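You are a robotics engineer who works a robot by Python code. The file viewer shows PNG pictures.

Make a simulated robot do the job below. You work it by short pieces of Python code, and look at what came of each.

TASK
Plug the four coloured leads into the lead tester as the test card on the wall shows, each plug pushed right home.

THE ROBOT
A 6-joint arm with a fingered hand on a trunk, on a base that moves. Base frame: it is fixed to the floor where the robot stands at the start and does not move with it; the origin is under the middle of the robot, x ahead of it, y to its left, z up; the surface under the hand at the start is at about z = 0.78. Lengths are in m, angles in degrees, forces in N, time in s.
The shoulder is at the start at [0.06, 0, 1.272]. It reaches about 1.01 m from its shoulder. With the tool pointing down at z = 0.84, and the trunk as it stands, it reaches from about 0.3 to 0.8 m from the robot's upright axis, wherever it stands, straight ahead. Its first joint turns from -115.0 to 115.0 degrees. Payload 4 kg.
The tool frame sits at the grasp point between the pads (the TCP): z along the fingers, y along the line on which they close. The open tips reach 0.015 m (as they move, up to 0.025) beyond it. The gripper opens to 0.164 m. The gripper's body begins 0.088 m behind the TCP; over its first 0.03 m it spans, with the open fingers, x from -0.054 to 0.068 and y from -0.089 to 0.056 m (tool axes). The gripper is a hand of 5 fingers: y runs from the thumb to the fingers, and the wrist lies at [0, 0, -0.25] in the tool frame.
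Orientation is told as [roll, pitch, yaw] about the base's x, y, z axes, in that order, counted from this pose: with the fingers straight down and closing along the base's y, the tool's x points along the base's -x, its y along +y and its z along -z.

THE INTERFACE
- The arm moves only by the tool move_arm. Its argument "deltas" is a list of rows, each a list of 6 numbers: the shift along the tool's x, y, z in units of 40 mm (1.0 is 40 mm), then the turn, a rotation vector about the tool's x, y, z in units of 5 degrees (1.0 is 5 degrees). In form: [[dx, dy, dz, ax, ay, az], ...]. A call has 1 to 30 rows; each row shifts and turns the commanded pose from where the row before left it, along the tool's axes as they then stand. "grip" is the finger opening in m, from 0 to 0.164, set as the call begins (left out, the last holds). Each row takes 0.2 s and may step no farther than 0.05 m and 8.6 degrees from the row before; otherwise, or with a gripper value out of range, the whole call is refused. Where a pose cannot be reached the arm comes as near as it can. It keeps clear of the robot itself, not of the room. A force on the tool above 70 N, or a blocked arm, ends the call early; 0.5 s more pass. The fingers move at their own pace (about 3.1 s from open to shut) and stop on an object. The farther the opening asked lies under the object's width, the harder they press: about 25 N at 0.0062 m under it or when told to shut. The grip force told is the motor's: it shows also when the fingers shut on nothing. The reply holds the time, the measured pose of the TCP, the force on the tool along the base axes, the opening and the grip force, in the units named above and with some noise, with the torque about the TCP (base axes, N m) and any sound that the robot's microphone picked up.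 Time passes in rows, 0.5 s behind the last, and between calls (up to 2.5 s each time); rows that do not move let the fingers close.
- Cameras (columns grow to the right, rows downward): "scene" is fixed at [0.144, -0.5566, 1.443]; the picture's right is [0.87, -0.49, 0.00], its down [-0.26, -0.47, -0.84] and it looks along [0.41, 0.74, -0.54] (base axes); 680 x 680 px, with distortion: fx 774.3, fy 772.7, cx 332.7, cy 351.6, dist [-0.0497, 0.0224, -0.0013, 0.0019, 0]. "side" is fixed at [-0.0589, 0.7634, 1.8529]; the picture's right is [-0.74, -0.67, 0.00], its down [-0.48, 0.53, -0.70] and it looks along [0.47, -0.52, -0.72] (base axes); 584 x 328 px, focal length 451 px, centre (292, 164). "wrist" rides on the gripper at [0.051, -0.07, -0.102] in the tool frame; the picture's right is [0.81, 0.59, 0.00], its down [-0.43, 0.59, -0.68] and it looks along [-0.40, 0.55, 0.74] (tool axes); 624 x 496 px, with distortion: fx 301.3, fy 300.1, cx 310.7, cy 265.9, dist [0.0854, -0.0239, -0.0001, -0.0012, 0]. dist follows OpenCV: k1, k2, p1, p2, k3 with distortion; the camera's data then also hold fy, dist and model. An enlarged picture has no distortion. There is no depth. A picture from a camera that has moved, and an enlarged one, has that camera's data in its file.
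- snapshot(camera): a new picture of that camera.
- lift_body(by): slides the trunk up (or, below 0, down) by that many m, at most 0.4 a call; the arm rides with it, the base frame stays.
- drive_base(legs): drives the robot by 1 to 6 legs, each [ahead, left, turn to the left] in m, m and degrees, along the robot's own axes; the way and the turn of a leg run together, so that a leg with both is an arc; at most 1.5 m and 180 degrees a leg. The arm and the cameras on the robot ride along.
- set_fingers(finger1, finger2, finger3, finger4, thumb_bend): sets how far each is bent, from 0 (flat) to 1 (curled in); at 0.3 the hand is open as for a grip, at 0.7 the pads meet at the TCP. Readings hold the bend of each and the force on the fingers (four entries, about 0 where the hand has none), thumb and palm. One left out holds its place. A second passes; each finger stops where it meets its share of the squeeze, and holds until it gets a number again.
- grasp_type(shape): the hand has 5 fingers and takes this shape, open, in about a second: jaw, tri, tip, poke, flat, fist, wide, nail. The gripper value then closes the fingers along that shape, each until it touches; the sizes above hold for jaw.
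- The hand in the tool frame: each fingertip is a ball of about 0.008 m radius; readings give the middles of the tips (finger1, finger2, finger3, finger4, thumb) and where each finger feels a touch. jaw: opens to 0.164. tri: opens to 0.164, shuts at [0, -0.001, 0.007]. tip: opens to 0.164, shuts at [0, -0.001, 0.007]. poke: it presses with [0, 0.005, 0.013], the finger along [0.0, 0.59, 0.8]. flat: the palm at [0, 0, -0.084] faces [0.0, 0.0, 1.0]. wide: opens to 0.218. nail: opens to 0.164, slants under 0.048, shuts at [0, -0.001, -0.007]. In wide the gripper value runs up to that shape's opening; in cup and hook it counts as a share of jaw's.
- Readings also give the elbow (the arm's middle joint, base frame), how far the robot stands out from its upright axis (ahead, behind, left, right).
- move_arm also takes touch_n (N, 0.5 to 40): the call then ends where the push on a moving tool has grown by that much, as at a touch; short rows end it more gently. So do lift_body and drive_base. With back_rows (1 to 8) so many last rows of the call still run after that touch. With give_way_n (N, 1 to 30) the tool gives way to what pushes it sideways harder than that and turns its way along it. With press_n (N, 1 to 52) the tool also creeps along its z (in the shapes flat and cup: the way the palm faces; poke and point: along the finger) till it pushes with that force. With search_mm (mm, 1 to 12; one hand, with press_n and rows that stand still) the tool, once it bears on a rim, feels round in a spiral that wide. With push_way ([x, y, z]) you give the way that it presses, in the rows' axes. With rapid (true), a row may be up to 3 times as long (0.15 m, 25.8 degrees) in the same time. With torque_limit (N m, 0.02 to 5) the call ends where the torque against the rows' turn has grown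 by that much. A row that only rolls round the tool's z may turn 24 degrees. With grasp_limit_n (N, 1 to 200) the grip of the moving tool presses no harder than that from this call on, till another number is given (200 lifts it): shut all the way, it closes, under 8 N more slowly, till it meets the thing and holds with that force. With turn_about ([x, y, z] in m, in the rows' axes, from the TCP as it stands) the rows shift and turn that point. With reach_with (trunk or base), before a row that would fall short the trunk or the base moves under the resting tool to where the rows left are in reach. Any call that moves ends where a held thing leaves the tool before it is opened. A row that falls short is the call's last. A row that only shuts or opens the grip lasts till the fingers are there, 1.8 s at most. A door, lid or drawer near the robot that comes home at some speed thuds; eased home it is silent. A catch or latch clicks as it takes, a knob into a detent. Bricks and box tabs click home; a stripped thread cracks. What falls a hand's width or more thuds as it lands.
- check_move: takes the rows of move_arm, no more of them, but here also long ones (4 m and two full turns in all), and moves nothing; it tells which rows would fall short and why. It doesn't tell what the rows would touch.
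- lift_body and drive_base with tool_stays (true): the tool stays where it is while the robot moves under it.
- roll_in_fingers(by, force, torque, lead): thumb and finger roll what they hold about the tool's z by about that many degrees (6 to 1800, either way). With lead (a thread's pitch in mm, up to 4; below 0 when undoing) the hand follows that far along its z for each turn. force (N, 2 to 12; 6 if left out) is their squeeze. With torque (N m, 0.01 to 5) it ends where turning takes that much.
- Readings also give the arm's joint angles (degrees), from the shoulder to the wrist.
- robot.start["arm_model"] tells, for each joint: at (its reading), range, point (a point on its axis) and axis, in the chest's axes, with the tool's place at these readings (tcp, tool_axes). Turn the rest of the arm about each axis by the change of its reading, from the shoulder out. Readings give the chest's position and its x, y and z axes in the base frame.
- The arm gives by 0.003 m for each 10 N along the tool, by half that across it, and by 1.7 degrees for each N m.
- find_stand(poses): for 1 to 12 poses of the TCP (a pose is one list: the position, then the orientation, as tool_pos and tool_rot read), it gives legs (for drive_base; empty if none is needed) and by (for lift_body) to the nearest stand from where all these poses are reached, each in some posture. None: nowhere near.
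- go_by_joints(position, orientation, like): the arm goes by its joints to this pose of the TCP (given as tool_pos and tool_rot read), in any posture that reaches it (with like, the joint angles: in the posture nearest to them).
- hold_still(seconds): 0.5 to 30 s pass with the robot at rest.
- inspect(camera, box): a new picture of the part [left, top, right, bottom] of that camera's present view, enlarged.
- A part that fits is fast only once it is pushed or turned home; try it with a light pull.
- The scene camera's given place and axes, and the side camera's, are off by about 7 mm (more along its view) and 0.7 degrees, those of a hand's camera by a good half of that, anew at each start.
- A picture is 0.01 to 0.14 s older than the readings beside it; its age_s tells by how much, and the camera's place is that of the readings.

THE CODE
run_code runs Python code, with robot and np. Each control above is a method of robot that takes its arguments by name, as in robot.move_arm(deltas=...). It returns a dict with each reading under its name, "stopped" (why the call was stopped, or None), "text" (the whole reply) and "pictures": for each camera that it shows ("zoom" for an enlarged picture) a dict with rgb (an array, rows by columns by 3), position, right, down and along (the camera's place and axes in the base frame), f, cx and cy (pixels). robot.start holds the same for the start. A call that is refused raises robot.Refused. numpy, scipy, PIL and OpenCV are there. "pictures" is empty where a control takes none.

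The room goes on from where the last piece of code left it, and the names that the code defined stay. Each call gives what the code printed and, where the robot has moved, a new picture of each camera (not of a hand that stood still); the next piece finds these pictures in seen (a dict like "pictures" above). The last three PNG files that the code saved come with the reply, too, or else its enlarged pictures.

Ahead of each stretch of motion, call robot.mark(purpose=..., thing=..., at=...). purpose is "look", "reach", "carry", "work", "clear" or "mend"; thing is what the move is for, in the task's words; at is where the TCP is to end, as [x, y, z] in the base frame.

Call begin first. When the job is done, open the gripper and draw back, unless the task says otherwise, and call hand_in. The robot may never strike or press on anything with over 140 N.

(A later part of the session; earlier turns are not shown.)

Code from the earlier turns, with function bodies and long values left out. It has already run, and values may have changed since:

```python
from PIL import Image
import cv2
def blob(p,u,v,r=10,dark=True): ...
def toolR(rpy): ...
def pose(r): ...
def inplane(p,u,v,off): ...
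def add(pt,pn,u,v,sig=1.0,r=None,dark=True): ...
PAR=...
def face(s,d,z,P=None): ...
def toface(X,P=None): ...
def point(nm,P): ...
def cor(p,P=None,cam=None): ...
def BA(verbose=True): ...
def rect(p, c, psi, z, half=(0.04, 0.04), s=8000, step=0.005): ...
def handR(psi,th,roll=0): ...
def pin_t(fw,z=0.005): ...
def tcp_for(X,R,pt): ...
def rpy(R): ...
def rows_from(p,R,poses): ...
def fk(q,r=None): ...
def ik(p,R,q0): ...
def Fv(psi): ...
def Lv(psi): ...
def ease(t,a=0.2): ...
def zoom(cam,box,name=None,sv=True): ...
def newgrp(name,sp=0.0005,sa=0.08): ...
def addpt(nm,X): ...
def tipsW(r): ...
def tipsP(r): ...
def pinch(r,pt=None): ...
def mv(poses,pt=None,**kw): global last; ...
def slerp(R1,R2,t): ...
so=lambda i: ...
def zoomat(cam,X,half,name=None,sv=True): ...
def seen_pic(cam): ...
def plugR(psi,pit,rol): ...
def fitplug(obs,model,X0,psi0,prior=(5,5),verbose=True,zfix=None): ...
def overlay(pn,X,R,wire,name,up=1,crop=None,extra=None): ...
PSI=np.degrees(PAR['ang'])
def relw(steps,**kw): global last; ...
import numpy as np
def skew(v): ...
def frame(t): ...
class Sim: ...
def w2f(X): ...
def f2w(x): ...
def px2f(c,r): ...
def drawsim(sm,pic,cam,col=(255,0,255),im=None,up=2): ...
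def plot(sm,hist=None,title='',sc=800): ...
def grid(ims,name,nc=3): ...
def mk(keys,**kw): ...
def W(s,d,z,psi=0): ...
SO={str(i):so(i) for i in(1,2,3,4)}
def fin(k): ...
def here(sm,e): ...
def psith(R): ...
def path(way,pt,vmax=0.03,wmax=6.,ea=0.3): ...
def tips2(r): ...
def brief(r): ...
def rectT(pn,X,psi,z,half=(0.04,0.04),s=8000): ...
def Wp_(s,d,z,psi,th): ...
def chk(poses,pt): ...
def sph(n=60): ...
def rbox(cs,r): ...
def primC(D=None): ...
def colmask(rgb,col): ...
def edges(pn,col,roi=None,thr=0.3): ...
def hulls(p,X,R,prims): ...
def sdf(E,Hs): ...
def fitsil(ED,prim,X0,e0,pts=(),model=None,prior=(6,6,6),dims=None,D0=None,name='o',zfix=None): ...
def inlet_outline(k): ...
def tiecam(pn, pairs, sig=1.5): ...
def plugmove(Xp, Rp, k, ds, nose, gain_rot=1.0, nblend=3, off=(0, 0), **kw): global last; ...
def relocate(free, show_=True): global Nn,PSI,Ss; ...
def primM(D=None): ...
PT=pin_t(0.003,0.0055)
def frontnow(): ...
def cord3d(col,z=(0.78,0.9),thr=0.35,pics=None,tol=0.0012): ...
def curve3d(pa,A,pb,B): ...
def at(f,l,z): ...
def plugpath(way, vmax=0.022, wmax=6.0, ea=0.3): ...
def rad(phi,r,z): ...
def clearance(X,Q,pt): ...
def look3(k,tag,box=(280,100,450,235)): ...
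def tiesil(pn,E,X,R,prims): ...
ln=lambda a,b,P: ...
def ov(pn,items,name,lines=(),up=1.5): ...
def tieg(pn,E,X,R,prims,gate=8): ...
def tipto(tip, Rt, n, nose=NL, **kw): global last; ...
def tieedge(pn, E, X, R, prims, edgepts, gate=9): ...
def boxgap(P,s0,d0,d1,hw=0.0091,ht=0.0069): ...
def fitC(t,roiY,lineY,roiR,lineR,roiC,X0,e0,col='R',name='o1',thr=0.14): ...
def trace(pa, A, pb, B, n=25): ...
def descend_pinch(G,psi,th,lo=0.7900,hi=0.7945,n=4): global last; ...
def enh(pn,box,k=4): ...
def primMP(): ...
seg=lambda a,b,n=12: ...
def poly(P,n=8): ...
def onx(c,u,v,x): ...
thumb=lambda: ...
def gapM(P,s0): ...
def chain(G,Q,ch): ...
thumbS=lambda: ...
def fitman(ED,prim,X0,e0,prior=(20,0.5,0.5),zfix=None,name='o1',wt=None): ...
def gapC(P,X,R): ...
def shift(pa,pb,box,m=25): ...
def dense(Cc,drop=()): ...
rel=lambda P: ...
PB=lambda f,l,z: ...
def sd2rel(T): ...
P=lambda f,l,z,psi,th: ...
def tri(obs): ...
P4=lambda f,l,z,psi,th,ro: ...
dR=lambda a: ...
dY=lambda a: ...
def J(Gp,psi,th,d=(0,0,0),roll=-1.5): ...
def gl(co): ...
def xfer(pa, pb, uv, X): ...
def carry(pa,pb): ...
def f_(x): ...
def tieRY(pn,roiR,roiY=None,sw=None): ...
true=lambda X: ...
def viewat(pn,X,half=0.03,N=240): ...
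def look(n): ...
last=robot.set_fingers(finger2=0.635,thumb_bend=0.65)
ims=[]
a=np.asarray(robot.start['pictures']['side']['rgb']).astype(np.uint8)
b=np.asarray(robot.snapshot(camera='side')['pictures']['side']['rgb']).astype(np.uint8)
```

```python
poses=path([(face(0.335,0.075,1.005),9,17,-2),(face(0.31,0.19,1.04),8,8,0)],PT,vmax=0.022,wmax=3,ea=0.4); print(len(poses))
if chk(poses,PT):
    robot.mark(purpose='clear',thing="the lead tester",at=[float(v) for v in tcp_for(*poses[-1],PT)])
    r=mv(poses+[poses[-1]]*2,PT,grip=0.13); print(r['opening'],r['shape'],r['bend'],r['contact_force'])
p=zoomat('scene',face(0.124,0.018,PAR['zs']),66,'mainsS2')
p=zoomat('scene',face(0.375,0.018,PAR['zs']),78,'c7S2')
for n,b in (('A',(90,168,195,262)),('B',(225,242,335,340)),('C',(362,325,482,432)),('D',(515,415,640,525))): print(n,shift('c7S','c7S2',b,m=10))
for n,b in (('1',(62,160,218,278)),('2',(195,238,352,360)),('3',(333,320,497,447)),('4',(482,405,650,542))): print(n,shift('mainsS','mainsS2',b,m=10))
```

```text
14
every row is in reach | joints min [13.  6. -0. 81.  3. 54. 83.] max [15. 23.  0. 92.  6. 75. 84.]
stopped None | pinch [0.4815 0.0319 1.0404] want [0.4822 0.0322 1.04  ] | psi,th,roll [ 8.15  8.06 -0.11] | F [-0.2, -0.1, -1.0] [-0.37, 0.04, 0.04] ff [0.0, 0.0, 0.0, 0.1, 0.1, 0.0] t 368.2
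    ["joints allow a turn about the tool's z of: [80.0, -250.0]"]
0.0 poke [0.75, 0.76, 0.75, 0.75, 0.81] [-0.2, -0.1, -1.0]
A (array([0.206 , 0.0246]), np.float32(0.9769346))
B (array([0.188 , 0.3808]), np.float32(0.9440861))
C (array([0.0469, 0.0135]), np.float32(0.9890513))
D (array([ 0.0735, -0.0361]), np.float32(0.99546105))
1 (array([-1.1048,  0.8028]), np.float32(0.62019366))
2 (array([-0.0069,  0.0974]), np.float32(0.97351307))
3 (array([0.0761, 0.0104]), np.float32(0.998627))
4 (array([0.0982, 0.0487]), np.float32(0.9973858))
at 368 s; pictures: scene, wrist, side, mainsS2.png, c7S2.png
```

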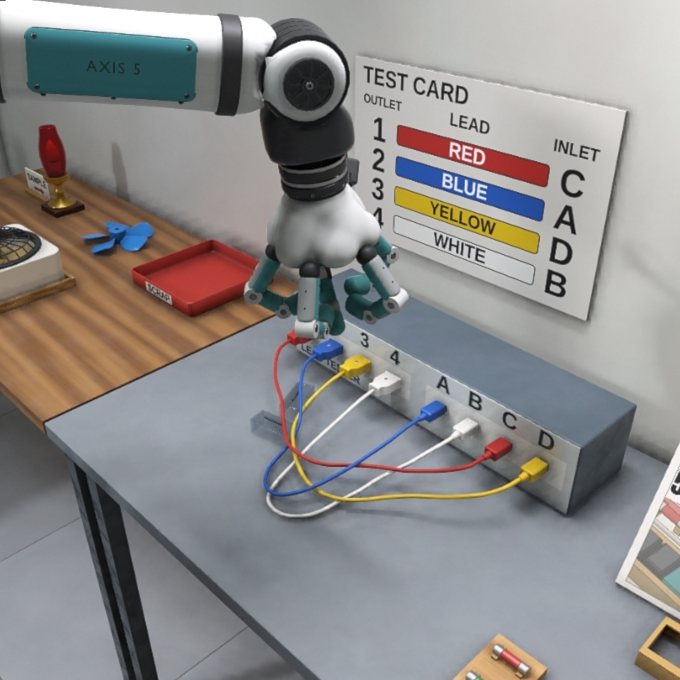

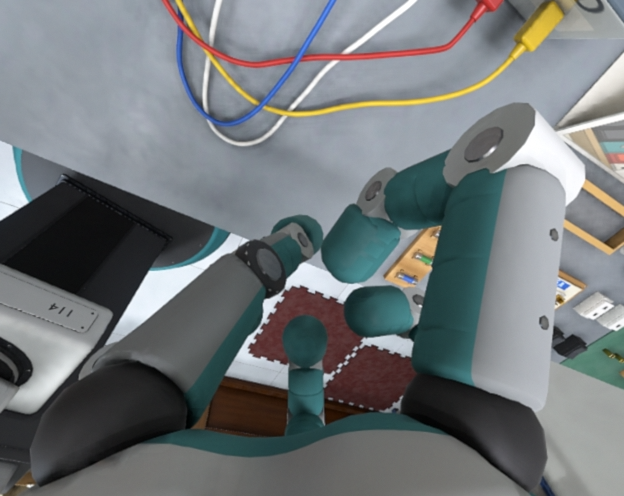

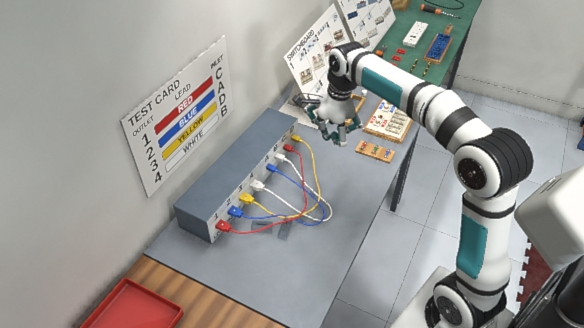

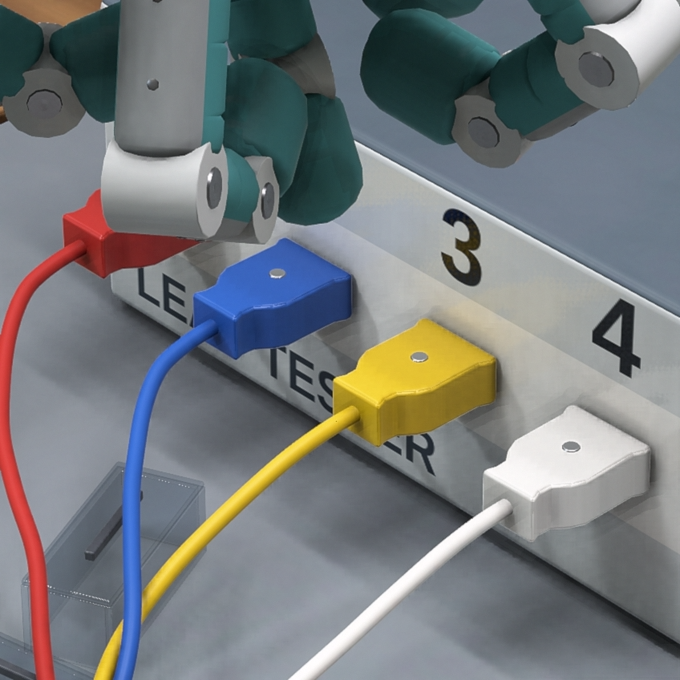

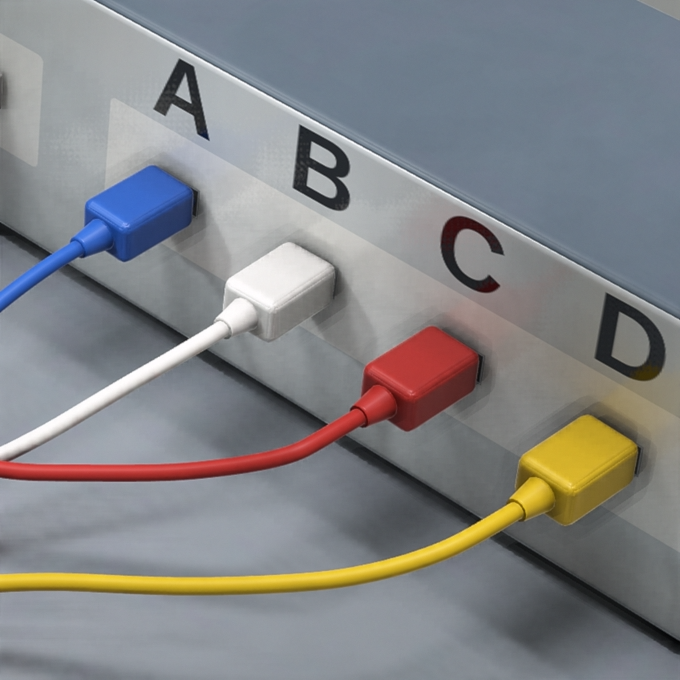

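```python
robot.mark(purpose='clear',thing="the lead tester",at=[float(v) for v in pose(last)[0]])
last=robot.grasp_type(shape='jaw'); print(last['opening'],last['shape'],last['bend'],last['finger forces'])
last=robot.hold_still(seconds=3); print(last['opening'],last['mean force'],[toface(t) for t in tipsW(last)])
p=zoomat('scene',face(0.375,0.018,PAR['zs']),78,'c7S3')
for n,b in (('A',(90,168,195,262)),('B',(225,242,335,340)),('C',(362,325,482,432)),('D',(515,415,640,525))): print(n,shift('c7S','c7S3',b,m=10))
p=zoomat('side',face(0.245,0.06,PAR['zs']),85,'sideF')
```

```text
0.155 jaw [0.31, 0.31, 0.31, 0.31, 0.32] [0.0, 0.0, 0.0, 0.0, 0.0, 0.0]
0.1632 [-0.02, 0.0, 0.01] [array([0.3159, 0.1055, 1.0515]), array([0.3964, 0.1722, 1.0431]), array([0.3569, 0.2698, 1.0292]), array([0.2522, 0.2612, 1.0298]), array([0.226 , 0.1589, 1.0425])]
A (array([0.2203, 0.0178]), np.float32(0.9814812))
B (array([0.2566, 0.381 ]), np.float32(0.9373811))
C (array([0.0326, 0.0126]), np.float32(0.99129635))
D (array([ 0.0713, -0.0381]), np.float32(0.99538714))
at 372 s; pictures: scene, wrist, side, c7S3.png, sideF.png
```

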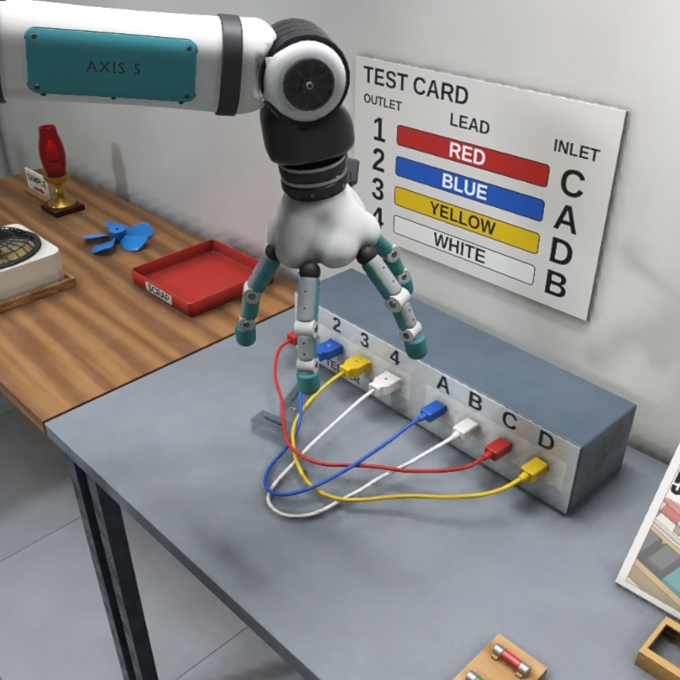

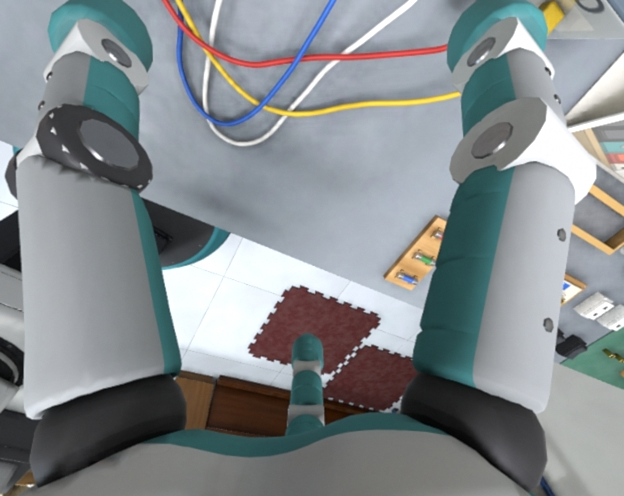

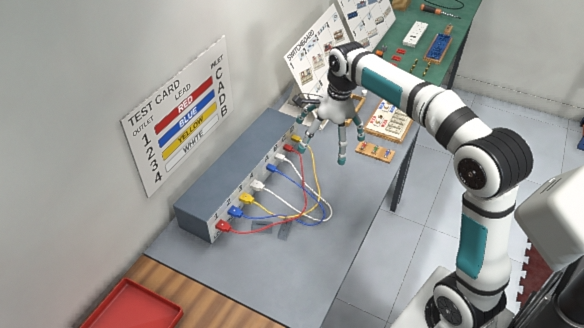

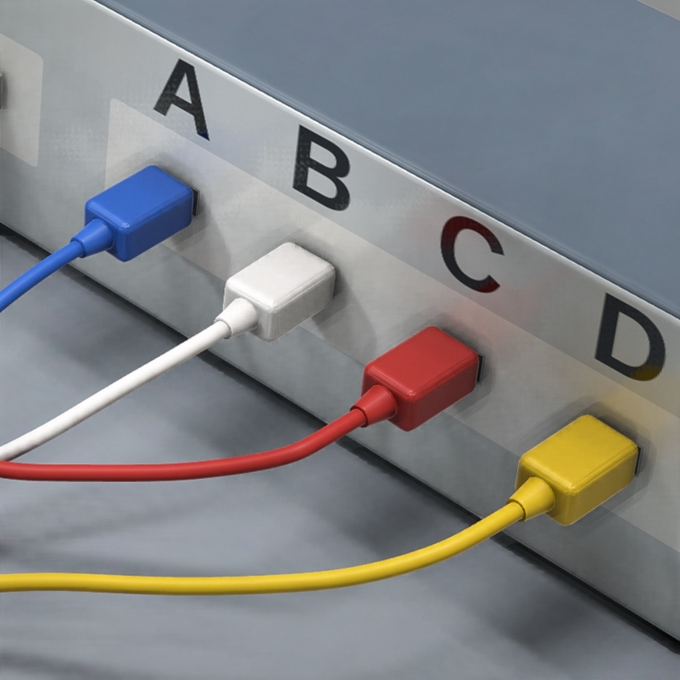

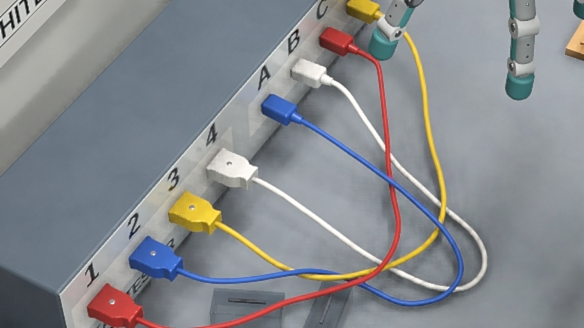

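Request:
hand_in()

```text
Handed in.
```

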